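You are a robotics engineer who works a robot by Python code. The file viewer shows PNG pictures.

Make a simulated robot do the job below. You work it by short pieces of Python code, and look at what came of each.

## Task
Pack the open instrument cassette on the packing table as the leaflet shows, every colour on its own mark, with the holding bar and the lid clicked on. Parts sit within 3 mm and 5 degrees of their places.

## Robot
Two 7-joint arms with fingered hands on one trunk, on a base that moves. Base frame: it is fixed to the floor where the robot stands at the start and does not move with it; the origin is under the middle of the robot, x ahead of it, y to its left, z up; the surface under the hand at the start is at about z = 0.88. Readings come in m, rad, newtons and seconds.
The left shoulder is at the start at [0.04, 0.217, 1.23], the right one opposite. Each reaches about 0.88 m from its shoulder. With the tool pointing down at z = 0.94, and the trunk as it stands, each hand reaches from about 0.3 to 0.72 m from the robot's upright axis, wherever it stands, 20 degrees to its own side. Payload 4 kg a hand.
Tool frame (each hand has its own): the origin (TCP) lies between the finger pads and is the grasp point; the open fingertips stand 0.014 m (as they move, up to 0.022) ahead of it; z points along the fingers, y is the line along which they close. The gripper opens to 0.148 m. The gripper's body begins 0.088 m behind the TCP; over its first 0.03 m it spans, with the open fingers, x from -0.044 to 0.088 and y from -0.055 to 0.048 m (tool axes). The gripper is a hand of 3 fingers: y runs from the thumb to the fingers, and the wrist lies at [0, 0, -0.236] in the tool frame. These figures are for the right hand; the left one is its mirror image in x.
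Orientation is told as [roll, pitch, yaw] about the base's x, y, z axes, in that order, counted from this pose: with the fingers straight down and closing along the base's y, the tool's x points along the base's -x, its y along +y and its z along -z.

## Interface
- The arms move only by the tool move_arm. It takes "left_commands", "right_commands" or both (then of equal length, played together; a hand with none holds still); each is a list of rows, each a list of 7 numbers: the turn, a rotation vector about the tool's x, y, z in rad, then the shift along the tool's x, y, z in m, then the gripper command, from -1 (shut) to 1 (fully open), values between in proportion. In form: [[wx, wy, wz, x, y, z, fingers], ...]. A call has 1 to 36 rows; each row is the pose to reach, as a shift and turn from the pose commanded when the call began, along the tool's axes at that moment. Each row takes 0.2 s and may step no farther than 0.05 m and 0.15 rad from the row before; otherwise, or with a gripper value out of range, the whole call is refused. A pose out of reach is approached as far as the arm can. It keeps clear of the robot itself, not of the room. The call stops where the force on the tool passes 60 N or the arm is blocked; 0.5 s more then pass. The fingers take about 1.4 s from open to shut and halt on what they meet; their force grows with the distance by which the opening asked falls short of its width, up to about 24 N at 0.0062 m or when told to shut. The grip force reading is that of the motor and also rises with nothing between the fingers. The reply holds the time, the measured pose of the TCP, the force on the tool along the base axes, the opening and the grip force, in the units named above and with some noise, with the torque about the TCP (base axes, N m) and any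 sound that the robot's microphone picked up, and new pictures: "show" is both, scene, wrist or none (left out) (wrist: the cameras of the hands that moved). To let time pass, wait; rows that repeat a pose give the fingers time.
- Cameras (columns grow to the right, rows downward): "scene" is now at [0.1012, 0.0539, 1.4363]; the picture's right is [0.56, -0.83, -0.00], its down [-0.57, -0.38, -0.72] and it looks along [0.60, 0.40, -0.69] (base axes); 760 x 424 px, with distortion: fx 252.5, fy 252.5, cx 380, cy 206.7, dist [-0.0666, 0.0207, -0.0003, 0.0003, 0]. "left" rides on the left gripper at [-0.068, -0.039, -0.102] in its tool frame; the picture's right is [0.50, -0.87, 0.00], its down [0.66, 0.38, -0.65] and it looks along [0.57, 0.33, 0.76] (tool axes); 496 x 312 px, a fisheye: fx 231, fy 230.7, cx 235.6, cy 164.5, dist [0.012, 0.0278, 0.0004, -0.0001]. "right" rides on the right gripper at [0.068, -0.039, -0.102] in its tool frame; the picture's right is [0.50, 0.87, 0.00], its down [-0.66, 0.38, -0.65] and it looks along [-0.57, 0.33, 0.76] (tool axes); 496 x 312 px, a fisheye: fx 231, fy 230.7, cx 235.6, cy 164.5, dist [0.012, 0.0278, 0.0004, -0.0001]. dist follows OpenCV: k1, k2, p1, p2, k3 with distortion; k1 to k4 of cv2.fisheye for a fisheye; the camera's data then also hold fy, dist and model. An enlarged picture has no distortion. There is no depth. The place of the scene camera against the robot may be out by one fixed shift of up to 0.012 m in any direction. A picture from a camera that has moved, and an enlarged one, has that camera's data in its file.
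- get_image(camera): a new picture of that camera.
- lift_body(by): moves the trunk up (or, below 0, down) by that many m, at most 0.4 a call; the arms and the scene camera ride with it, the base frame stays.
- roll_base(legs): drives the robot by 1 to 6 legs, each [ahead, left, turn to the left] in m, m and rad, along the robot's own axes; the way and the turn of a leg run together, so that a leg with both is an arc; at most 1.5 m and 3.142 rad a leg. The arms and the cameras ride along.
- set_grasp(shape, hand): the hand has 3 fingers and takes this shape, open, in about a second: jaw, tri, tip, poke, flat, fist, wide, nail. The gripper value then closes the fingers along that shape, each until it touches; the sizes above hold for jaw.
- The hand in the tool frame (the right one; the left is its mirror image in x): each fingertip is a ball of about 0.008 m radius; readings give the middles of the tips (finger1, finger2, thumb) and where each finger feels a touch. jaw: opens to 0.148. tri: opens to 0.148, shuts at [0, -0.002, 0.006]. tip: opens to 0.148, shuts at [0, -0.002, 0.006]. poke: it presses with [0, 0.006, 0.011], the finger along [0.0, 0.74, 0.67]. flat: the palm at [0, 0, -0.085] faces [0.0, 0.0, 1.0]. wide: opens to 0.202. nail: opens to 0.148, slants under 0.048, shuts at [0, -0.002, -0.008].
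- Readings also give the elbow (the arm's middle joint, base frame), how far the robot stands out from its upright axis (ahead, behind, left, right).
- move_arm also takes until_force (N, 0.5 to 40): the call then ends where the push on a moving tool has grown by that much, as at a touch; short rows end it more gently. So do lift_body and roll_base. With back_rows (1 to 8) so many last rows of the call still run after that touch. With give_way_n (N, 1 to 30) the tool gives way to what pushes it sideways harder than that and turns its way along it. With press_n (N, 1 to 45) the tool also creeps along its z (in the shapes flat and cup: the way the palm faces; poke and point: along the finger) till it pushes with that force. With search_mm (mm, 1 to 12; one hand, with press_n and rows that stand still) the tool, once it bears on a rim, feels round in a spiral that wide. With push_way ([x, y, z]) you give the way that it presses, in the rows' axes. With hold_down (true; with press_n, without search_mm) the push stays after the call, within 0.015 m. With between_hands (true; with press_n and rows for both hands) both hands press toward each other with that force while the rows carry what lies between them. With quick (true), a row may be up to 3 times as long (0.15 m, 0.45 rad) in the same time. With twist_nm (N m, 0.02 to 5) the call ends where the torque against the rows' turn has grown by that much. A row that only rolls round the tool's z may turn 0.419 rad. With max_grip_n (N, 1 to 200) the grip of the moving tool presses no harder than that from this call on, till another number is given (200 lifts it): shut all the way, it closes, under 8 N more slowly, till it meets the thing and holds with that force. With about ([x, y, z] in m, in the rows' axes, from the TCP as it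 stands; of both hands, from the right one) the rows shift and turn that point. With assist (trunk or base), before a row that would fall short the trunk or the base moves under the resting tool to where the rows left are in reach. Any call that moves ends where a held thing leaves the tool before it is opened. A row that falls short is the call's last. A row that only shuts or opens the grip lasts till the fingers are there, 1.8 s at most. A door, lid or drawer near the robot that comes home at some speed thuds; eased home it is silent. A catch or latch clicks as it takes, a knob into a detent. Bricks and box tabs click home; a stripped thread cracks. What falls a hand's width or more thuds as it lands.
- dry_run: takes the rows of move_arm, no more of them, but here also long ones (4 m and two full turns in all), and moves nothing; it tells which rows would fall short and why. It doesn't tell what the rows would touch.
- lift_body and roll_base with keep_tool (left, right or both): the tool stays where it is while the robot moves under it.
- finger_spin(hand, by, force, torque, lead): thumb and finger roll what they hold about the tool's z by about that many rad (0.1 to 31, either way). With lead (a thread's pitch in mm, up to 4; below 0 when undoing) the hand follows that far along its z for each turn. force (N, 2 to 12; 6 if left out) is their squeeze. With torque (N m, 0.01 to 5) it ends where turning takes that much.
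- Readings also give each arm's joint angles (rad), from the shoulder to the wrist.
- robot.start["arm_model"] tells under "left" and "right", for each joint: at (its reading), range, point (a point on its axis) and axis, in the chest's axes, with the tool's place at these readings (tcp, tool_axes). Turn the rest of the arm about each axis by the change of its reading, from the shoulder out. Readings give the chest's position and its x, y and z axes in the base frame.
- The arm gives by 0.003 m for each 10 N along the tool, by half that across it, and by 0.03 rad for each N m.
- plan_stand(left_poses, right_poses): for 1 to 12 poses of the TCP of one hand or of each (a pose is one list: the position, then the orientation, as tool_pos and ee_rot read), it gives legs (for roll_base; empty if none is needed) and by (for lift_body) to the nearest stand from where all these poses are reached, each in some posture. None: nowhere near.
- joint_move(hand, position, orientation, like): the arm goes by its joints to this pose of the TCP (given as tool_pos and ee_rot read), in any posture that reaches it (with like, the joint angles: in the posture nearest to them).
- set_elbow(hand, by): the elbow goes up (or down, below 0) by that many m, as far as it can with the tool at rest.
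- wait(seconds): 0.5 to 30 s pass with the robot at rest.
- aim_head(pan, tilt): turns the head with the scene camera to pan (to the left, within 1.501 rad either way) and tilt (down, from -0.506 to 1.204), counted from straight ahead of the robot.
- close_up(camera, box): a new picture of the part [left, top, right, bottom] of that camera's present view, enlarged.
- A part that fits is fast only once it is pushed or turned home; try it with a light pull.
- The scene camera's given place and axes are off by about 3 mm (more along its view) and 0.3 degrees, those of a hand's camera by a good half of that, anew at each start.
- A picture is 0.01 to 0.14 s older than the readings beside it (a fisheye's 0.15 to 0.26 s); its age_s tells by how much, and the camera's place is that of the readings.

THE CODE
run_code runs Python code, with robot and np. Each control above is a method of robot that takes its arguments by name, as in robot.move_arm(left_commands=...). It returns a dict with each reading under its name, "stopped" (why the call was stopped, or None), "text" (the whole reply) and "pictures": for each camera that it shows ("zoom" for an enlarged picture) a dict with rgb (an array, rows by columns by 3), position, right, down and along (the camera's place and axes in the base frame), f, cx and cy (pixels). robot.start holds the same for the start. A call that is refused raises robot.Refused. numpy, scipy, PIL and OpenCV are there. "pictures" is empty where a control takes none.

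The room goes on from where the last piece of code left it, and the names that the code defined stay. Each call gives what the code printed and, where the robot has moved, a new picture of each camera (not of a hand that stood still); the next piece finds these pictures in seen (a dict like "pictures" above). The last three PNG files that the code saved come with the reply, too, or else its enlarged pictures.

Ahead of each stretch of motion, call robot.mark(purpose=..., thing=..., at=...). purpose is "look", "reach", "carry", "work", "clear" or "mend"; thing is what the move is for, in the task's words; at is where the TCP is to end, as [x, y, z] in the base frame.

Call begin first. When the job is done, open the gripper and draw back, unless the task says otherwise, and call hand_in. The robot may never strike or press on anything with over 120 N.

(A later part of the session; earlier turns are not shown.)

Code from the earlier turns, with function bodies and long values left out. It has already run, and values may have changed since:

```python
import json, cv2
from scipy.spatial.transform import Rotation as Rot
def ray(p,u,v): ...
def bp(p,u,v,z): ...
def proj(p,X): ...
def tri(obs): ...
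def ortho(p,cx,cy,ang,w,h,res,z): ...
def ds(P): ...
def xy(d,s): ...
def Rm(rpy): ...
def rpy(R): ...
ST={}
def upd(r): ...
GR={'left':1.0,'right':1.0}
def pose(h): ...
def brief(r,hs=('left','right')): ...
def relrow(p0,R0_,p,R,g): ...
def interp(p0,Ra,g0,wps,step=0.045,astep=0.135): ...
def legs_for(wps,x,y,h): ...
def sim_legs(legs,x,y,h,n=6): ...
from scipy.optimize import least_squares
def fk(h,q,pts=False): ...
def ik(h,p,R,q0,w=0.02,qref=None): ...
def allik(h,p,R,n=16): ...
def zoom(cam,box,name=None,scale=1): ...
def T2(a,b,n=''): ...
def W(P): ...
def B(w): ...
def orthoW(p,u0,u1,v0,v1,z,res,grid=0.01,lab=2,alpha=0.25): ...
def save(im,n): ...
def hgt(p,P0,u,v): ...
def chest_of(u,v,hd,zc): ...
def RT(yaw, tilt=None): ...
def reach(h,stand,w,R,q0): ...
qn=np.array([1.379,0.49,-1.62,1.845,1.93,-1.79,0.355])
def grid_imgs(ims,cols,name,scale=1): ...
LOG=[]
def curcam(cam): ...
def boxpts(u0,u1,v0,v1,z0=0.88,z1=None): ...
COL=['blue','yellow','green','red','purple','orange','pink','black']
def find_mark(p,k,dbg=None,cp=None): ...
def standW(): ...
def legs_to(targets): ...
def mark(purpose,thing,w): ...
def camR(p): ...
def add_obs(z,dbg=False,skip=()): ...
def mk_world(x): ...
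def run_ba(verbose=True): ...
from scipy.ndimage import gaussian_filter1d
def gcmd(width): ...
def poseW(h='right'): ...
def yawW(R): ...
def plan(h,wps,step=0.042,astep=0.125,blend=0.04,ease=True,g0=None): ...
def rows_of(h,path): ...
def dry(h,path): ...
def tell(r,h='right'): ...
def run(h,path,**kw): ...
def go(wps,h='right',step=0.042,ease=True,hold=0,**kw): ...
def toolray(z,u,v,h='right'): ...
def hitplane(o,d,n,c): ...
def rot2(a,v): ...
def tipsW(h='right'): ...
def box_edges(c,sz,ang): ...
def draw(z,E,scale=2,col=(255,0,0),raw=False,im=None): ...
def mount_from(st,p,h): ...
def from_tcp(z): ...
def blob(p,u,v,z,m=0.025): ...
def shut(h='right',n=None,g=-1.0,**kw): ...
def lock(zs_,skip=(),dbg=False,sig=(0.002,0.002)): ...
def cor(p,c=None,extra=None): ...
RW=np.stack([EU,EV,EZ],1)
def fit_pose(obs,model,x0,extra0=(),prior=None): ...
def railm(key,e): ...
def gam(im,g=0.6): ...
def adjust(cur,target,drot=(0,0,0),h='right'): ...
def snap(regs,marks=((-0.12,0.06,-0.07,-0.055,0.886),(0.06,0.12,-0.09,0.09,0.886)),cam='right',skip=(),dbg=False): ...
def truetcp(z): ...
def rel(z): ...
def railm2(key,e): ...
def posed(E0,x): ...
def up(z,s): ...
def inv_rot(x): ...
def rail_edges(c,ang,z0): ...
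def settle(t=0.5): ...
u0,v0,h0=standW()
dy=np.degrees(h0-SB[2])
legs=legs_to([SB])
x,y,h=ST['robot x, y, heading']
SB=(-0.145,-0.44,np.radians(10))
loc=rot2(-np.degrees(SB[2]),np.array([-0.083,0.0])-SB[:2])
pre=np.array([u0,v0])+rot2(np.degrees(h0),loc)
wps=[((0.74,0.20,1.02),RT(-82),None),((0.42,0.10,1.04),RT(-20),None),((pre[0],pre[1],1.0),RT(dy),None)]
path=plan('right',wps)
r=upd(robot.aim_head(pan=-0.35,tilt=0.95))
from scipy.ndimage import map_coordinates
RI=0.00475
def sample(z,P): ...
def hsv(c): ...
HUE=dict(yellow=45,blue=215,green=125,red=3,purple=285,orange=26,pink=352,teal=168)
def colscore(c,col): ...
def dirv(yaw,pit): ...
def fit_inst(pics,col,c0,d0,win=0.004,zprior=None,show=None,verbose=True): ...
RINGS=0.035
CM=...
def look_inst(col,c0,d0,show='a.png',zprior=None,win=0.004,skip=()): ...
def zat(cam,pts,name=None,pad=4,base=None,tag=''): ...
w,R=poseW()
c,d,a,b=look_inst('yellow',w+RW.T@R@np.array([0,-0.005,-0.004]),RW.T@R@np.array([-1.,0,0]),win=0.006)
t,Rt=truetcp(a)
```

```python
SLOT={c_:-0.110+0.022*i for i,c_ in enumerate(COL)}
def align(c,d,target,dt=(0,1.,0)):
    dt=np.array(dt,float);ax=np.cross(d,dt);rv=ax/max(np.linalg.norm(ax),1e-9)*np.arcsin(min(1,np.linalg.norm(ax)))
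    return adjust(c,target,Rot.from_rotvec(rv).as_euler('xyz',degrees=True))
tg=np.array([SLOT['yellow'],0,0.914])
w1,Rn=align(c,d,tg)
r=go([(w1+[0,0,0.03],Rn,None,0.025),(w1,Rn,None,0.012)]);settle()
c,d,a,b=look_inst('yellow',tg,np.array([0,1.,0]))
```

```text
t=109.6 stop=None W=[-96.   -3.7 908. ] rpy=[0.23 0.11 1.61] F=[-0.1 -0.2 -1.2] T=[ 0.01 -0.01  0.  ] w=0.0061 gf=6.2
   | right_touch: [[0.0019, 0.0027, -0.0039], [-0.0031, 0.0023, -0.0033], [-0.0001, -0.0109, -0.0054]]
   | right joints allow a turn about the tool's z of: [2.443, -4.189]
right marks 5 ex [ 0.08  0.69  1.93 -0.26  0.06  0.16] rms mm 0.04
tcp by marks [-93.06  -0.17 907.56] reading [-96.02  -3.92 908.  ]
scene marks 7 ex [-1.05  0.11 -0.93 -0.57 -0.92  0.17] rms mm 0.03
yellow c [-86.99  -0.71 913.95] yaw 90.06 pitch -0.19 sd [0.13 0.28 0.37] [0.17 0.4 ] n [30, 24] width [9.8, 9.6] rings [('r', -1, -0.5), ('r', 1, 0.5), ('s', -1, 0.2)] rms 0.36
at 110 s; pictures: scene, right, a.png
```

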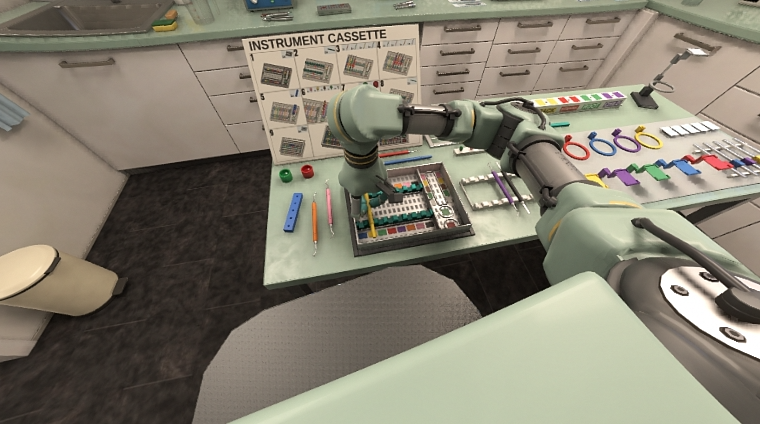

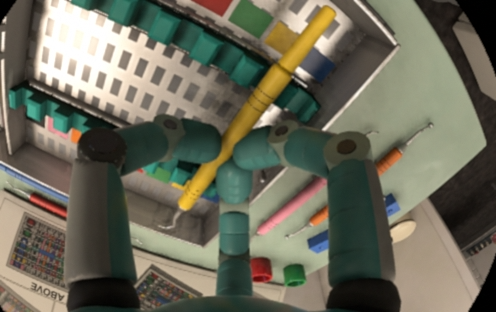

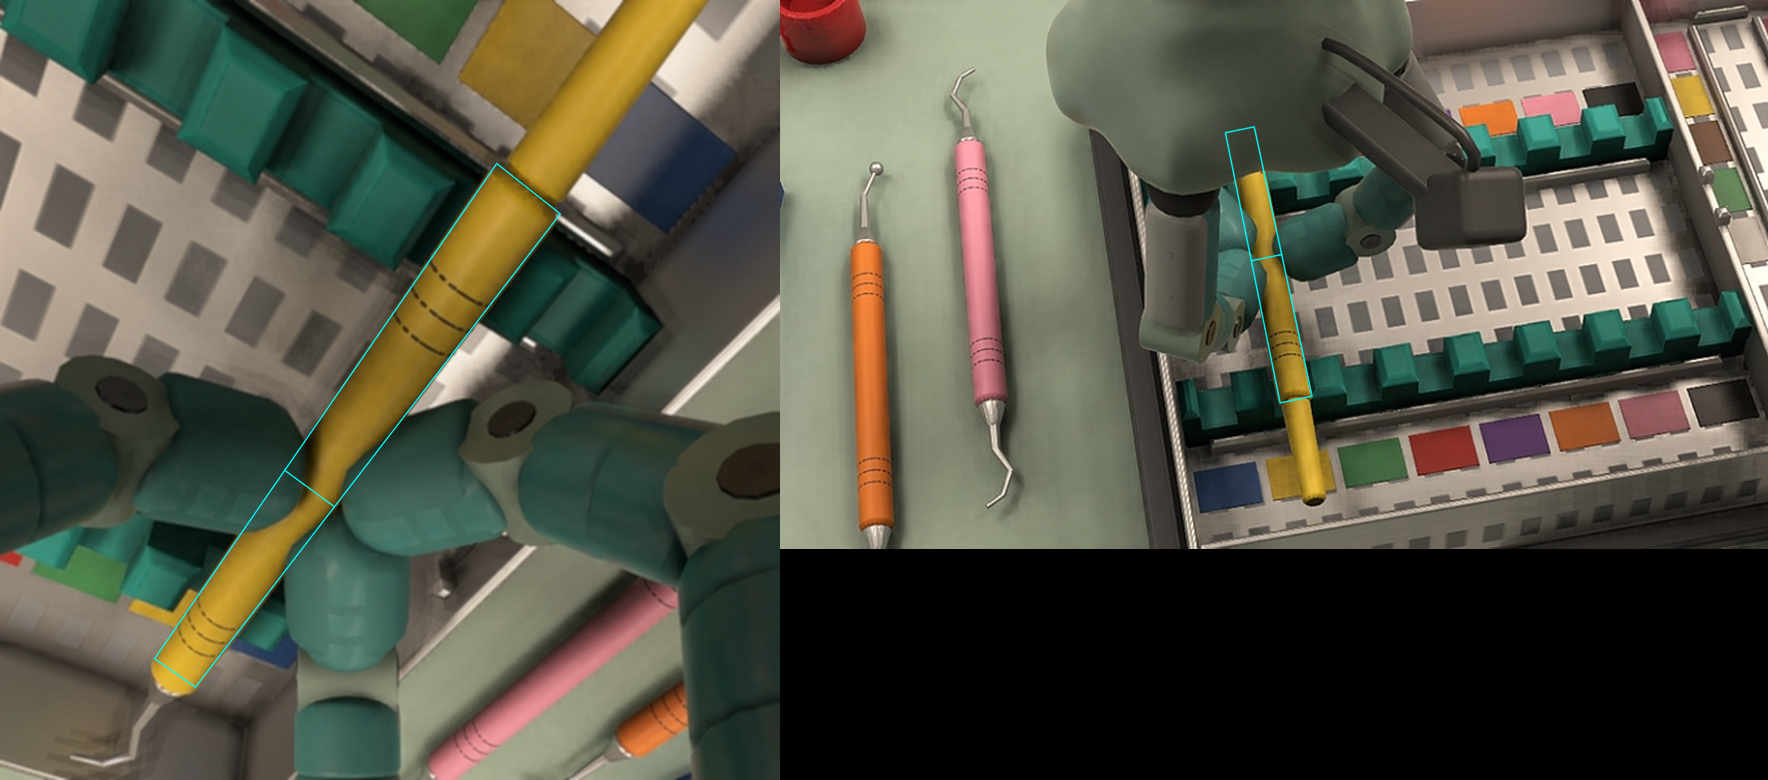

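```python
w1,Rn=align(c,d,(SLOT['yellow'],0,0.911));w2,_=align(c,d,(SLOT['yellow'],0,0.9003))
r=go([(w1,Rn,None,0.003),(w2,Rn,None,0.004)],until_force=2.5);settle()
c,d,a,b=look_inst('yellow',np.array([SLOT['yellow'],0,0.902]),np.array([0,1.,0]))
```

```text
t=111.6 stop=None W=[-97.9  -3.3 894.8] rpy=[ 0.   -0.23  1.61] F=[ 1.  -0.9  0.7] T=[0.01 0.03 0.01] w=0.0058 gf=6.2
   | right_touch: [[0.002, 0.0032, -0.0042], [-0.0033, 0.0009, -0.0028], [0.0, -0.0104, -0.0049]]
   | right joints allow a turn about the tool's z of: [2.443, -4.189]
right marks 6 ex [ 0.01  2.03  1.74  0.67 -1.74 -0.6 ] rms mm 0.09
tcp by marks [-94.47   0.61 894.11] reading [-97.96  -3.08 894.7 ]
scene marks 7 ex [-1.03  0.12 -0.97 -0.54 -0.89  0.28] rms mm 0.02
yellow c [-88.26  -0.26 900.98] yaw 90.22 pitch -1.39 sd [0.13 0.28 0.38] [0.17 0.4 ] n [30, 23] width [9.5, 9.6] rings [('r', -1, -0.2), ('r', 1, 0.5), ('s', -1, -0.3)] rms 0.46
at 112 s; pictures: scene, right, a.png
```

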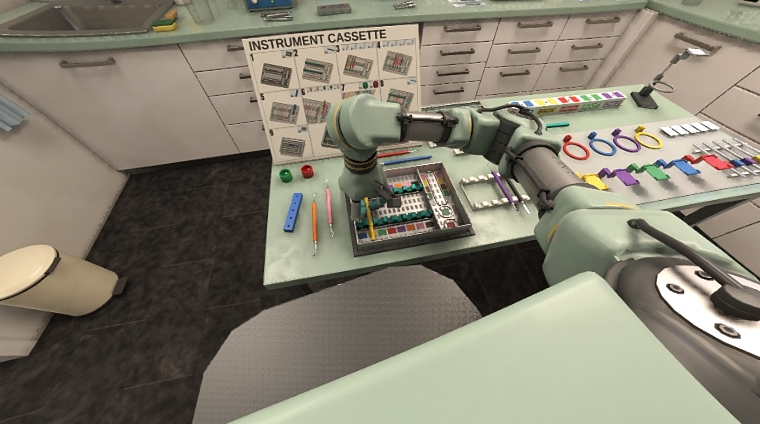

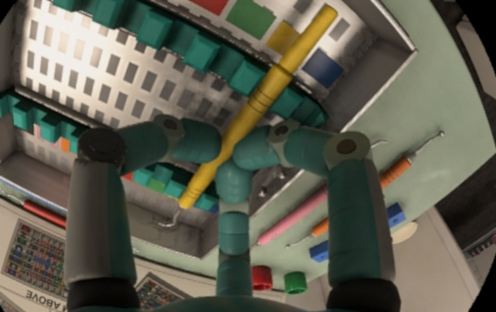

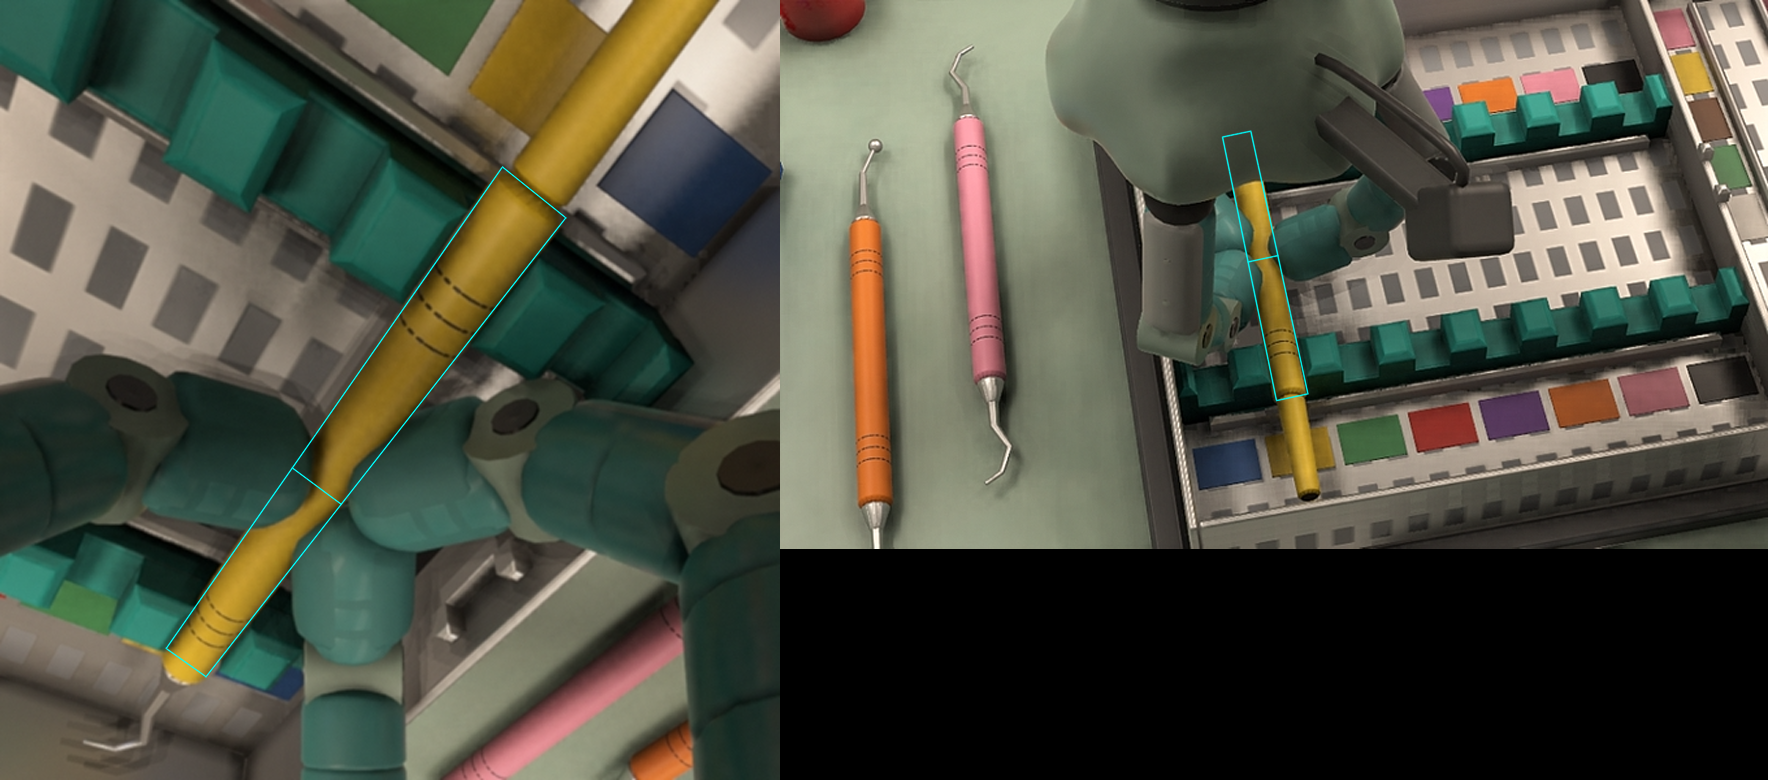

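```python
mark('clear','yellow instrument',(-0.09,0,0.94))
w,R=poseW()
r=go([(w,R,gcmd(0.021))],ease=False,hold=1);print(ST['right_fingertips'])
r=go([(w+[0.0012,0,0.003],R,None,0.003),(w+[0.0015,0,0.016],R,None,0.008),(w+[0.002,0,0.05],R,None,0.02)]);settle()
c,d,a,b=look_inst('yellow',np.array([SLOT['yellow'],0,0.900]),np.array([0,1.,0]))
zy,=snap([(-0.11,-0.07,0.03,0.095,0.9)],marks=((-0.12,0.12,-0.09,0.09,0.886),),cam='scene')
zb,=snap([(-0.09,0.13,0.135,0.195,0.885)],marks=((-0.12,0.12,-0.09,0.09,0.886),),cam='scene')
save(orthoW(cor(zb),-0.10,0.14,0.12,0.21,0.886,0.00016,0.005,2),'b.png');save(up(zy,1.5),'c.png')
```

```text
t=113.9 stop=None W=[-95.3  -2.8 896. ] rpy=[ 0.23 -0.4   1.32] F=[ 6.7 -0.9  2.6] T=[ 0.12  0.24 -0.22] w=0.0229 gf=0.1
   | right_mean force: [0.08, 4.12, 1.92]
   | right_touch: [-, [-0.0402, 0.0288, -0.0175], -]
   | right joints allow a turn about the tool's z of: [2.443, -4.189]
[[0.016, 0.0094, -0.0081], [-0.0177, 0.0081, -0.008], [-0.0003, -0.0197, -0.0072]]
t=115.8 stop=None W=[-100.1   -4.6  943.2] rpy=[-0.17  0.    2.06] F=[-0.8  0.2  0.4] T=[-0.04  0.02 -0.05] w=0.0218 gf=0.1
   | right joints allow a turn about the tool's z of: [2.967, -4.189]
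right marks 7 ex [-0.35  0.03  2.68 -0.13 -0.39  1.04] rms mm 0.21
tcp by marks [-95.18  -0.46 942.47] reading [-100.03   -4.59  943.1 ]
scene marks 7 ex [ 0.03  0.17 -0.91 -0.75 -0.87  0.16] rms mm 0.02
yellow c [-87.46   0.08 900.97] yaw 89.49 pitch -1.11 sd [0.09 0.25 0.44] [0.18 0.69] n [33, 49] width [9.5, 9.7] rings [('r', -1, -0.3), ('s', -1, 0.2), ('s', 1, 0.6)] rms 0.22
scene marks 7 ex [ 0.09  0.17 -0.93 -0.75 -0.98  0.11] rms mm 0.02
scene marks 7 ex [ 0.1   0.2  -0.92 -0.69 -1.    0.05] rms mm 0.02
at 116 s; pictures: scene, right, a.png, b.png, c.png
```

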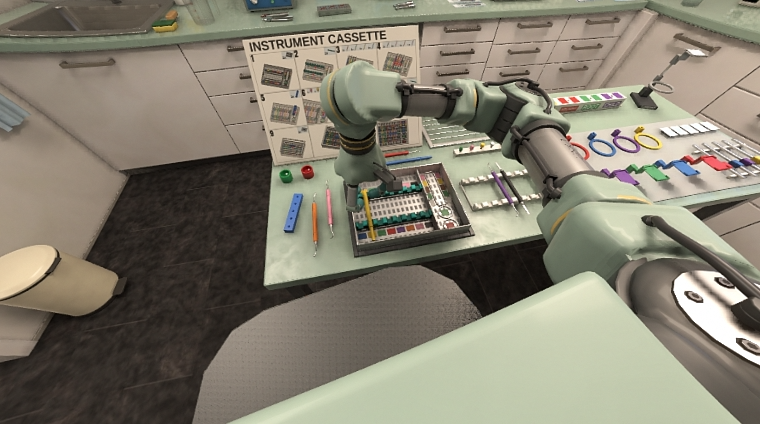

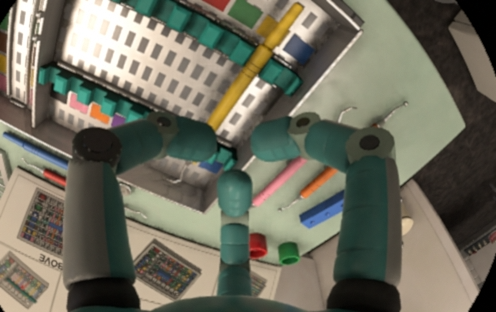

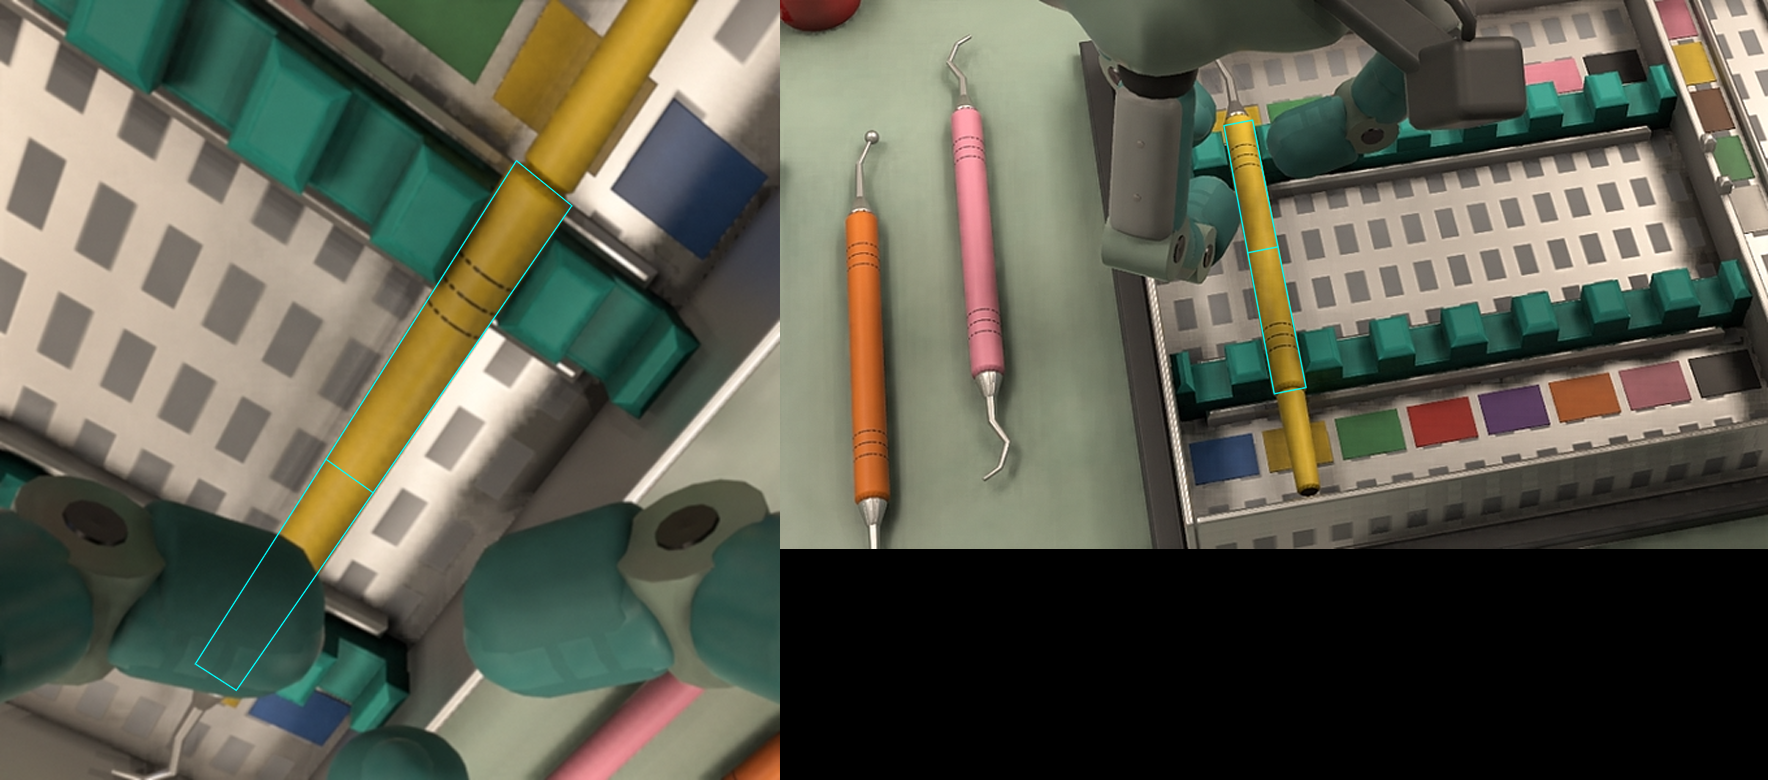

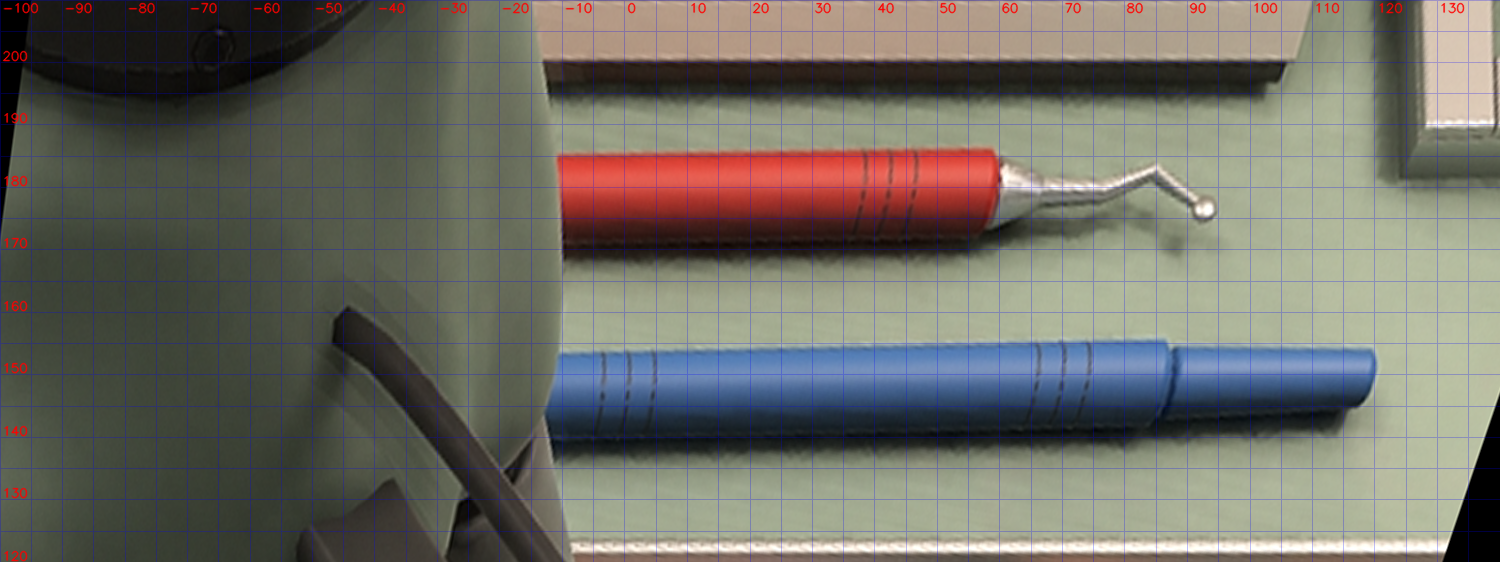

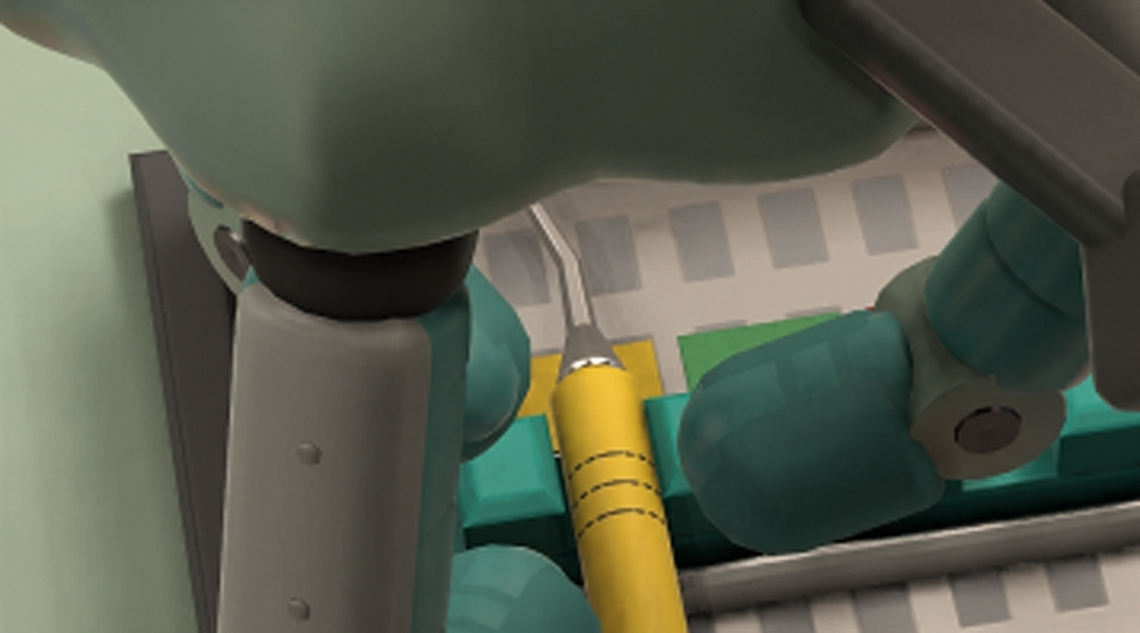

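```python
mark('reach','blue mirror',(0.035,0.142,0.895))
r=upd(robot.set_grasp(shape='jaw',hand='right'));GR['right']=1.0
R1=RT(91)
wps=[((-0.06,0.04,0.975),RT(30),0.2),((0.02,0.12,0.965),RT(80),gcmd(0.02)),((0.032,0.139,0.935),R1,gcmd(0.02),0.02)]
path=plan('right',wps);dry('right',path)
r=run('right',path);settle();print(ST['right_fingertips'])
c,d,a,b=look_inst('blue',np.array([0.0348,0.1473,0.886]),-dirv(np.radians(1),0),zprior=0.886)
zy,=snap([(-0.11,-0.07,0.03,0.095,0.9)],marks=((-0.12,0.12,-0.09,0.09,0.886),),cam='scene');save(up(zy,1.5),'c.png')
```

```text
15 rows; every row is in reach
right 
t=120.8 stop=None W=[ 34.9 140.5 935.5] rpy=[ 0.23 -0.23 90.87] F=[-0.7 -0.7  0.3] T=[-0.    0.03  0.01] w=0.0193 gf=0.1
   | right joints allow a turn about the tool's z of: [4.712, -1.92]
[[0.0154, 0.0089, 0.0068], [-0.0146, 0.0092, 0.0055], [0.0004, -0.0186, 0.0051]]
right marks 5 ex [ 1.   -1.33  0.3   0.3   2.77 -0.69] rms mm 0.18
tcp by marks [ 35.83 143.28 934.33] reading [ 34.77 140.41 935.3 ]
scene marks 7 ex [-0.36  0.53 -0.96 -0.17 -0.25  0.22] rms mm 0.01
blue c [ 32.94 146.94 886.8 ] yaw -178.61 pitch -0.02 sd [0.42 0.1  0.19] [0.22 0.16] n [30, 29] width [9.35, 9.4] rings [('r', -1, -1.6), ('s', -1, 1.0), ('s', 1, 3.7)] rms 0.06
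scene marks 7 ex [-0.32  0.52 -1.02 -0.19 -0.34  0.21] rms mm 0.01
at 121 s; pictures: scene, right, a.png, c.png
```

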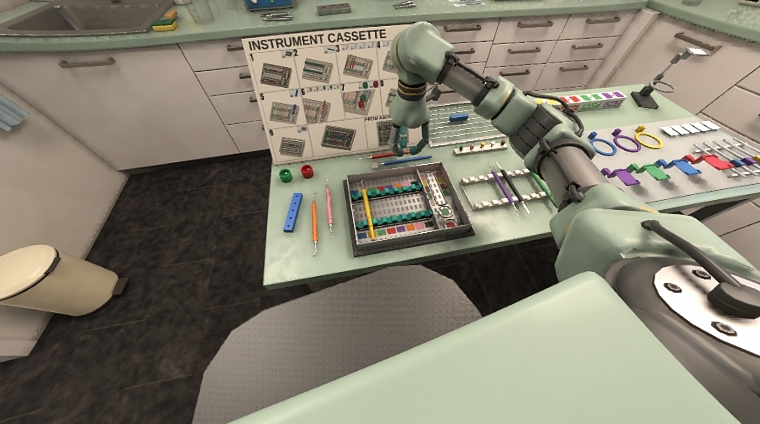

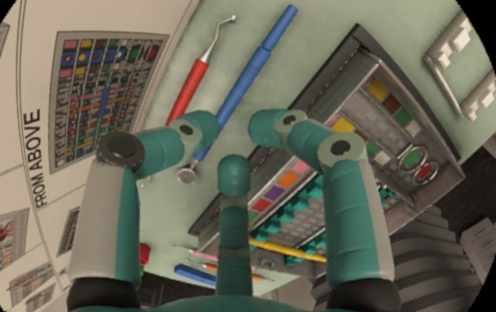

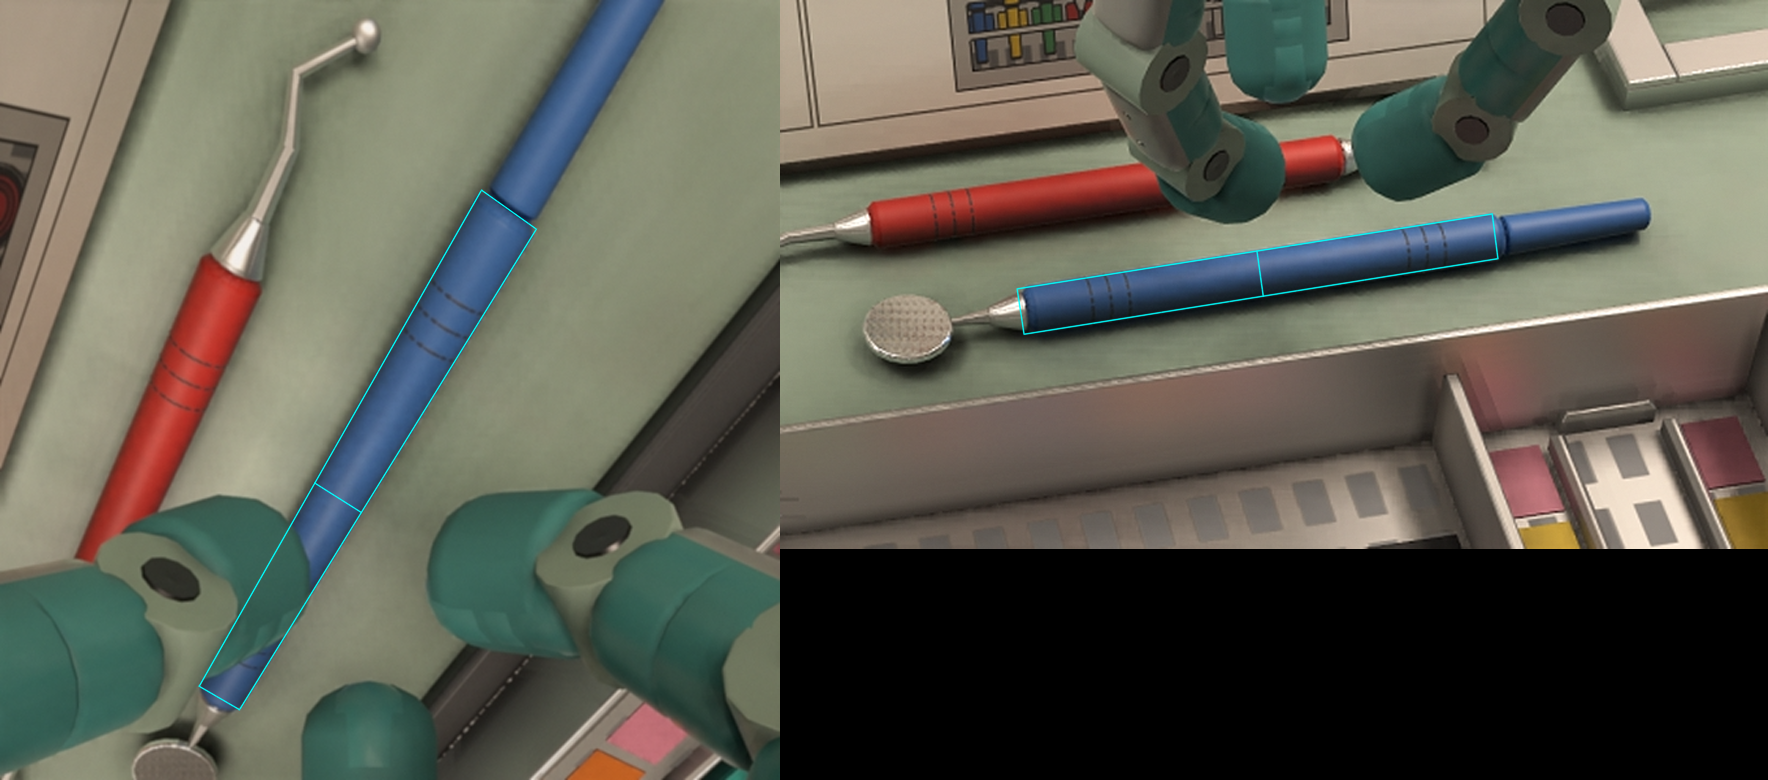

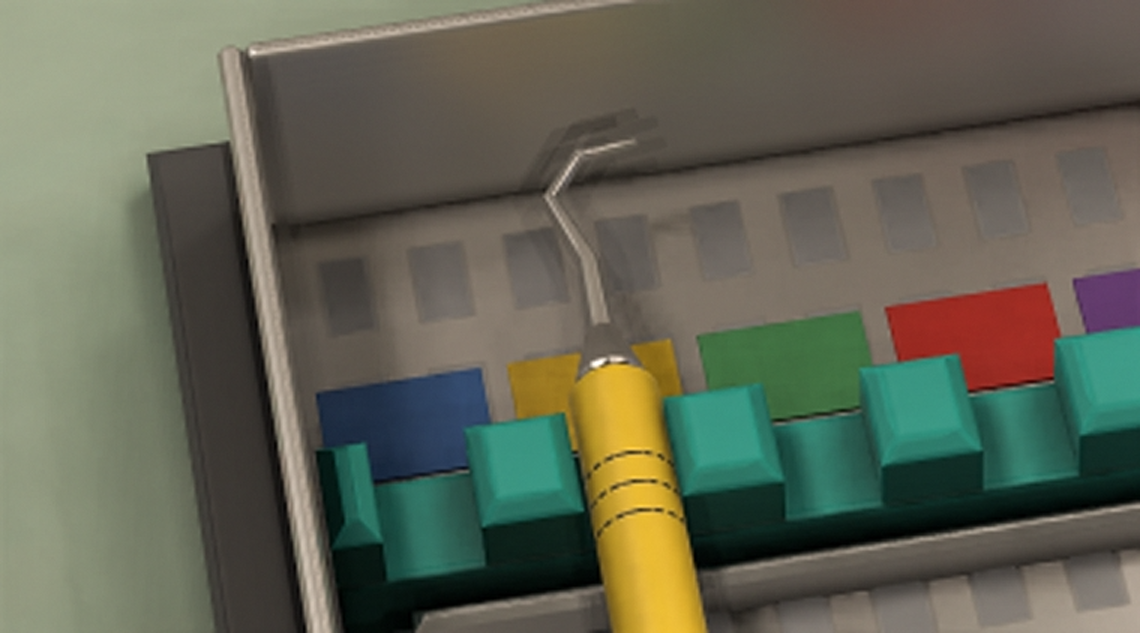

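```python
def to_true(z,target):
    """reading-frame point that puts the true TCP (by marks in picture z) at target"""
    return poseW()[0]+np.array(target)-truetcp(z)[0]
def grip(n=6,t=0.7):
    r=upd(robot.move_arm(right_commands=[[0,0,0,0,0,0,-1]],max_grip_n=n));GR['right']=-1;r=settle(t);tell(r);print('   tips',ST['right_fingertips']);return r
R1=RT(91.3)
w1=to_true(a,(0.0335,0.1419,0.912));w2=to_true(a,(0.0335,0.1419,0.8925))
r=go([(w1,R1,None,0.01),(w2,R1,None,0.004)],until_force=2)
r=grip(6)
c,d,a,b=look_inst('blue',np.array([0.0335,0.1473,0.886]),-dirv(np.radians(1),0))
t,Rt=truetcp(a);print('in tool',Rt.T@RW@(c-t)*1000,Rt.T@RW@d)
```

```text
t=124.2 stop=None W=[ 32.3 140.7 894.4] rpy=[-0.11  0.52 91.39] F=[ 0.  -1.1  0.6] T=[-0.   -0.04  0.01] w=0.0199 gf=0.1
   | right_touch: [[0.0137, 0.0109, 0.0151], -, -]
   | right joints allow a turn about the tool's z of: [4.712, -1.745]
t=125.7 stop=None W=[ 30.7 139.1 894.9] rpy=[-0.11  0.52 91.39] F=[0.1 0.2 1.6] T=[-0.01 -0.03  0.02] w=0.0078 gf=4.9
   | right_mean force: [0.06, 0.31, 2.44]
   | right_touch: [[0.0023, 0.0008, 0.0072], -, [0.0007, -0.0106, 0.009]]
   tips [[0.0055, 0.0038, 0.0059], [-0.0069, 0.0036, 0.0049], [0.0, -0.0166, 0.0068]]
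right marks 2 ex [ 1.28 -1.68 -0.91  0.2   0.34 -0.28] rms mm 0.01
tcp by marks [ 33.23 141.76 894.52] reading [ 30.7  139.13 894.9 ]
scene marks 7 ex [-0.17  0.56 -1.04 -0.06 -0.5   0.06] rms mm 0.02
blue c [ 34.02 148.36 889.18] yaw -177.69 pitch -3.29 sd [0.32 0.22 0.72] [0.25 0.79] n [31, 3] width [8.9, 8.95] rings [('r', -1, -0.1), ('r', 1, 0.4), ('s', 1, -0.4)] rms 0.20
in tool [ 0.907  -6.5742  5.3538] [-0.9988  0.0148  0.0474]
at 126 s; pictures: scene, right, a.png
```

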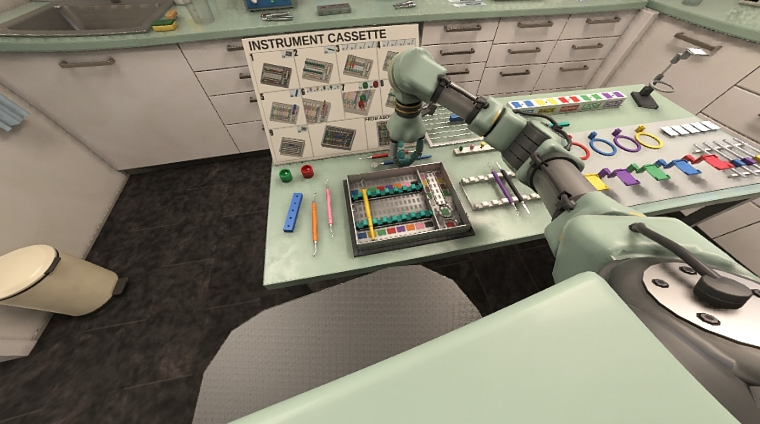

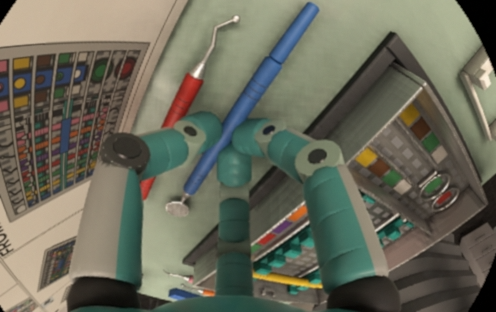

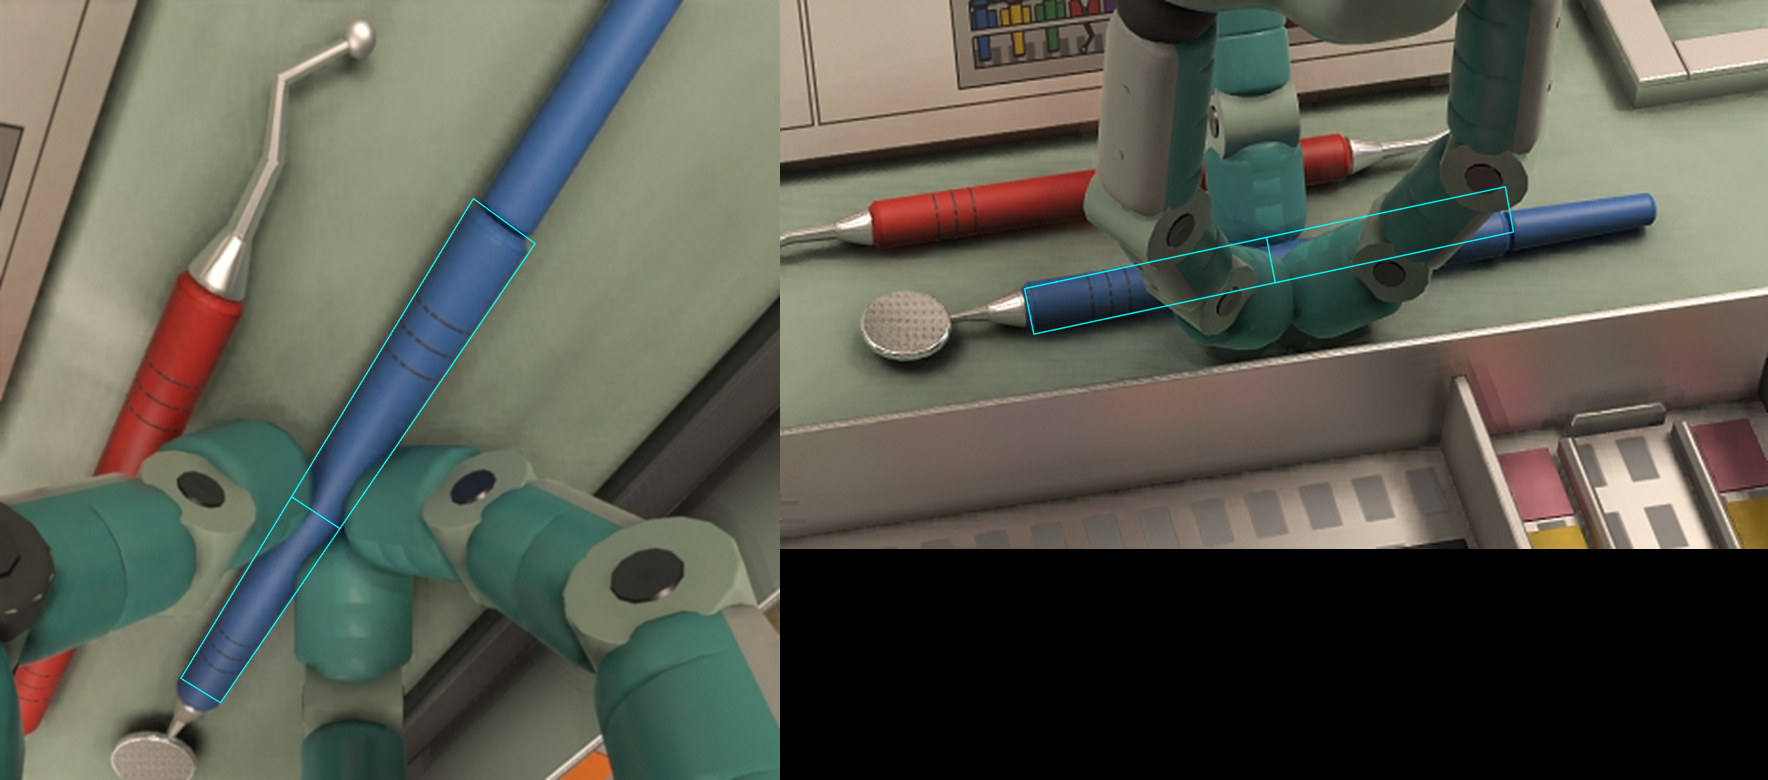

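```python
mark('carry','blue mirror',(-0.116,0,0.93))
w,R=poseW()
wps=[(w+[0,0,0.015],R,None,0.008),(w+[0,-0.005,0.065],R,None,0.025),((-0.05,0.06,0.968),RT(45),None),((-0.118,-0.003,0.95),RT(0),None)]
path=plan('right',wps);dry('right',path)
r=run('right',path);settle();print(ST['right_fingertips'])
w,R=poseW()
c,d,a,b=look_inst('blue',w+[0.0025,0.003,-0.001]+RW.T@R@np.array([0,-0.006,0.007]),np.array([0,1.,0]),win=0.006)
t,Rt=truetcp(a);print('in tool',Rt.T@RW@(c-t)*1000,Rt.T@RW@d)
```

```text
19 rows; every row is in reach
right 
t=129.8 stop=None W=[-115.1   -3.2  951. ] rpy=[ 0.4  -0.23  0.23] F=[0.5 0.1 0.2] T=[0.   0.   0.01] w=0.0078 gf=5.0
   | right_touch: [-, -, [0.0006, -0.0099, 0.008]]
   | right joints allow a turn about the tool's z of: [2.967, -4.189]
[[0.0055, 0.0038, 0.0059], [-0.0069, 0.0036, 0.0049], [0.0, -0.0166, 0.0068]]
right marks 6 ex [-1.54  1.03  2.92 -0.18 -1.95  1.11] rms mm 0.33
tcp by marks [-112.38    0.92  949.16] reading [-115.46   -3.41  950.8 ]
scene marks 6 ex [-0.27  0.32 -0.8  -0.49 -0.28  0.31] rms mm 0.02
blue c [-106.95    2.01  940.06] yaw 90.34 pitch 0.86 sd [0.12 0.28 0.45] [0.15 0.46] n [27, 29] width [9.3, 9.25] rings [('r', -1, 0.2), ('r', 1, 0.1), ('s', -1, -0.9), ('s', 1, 0.1)] rms 0.18
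in tool [-1.0313 -5.4887  9.0684] [-0.9999  0.0027 -0.0104]
at 130 s; pictures: scene, right, a.png
```

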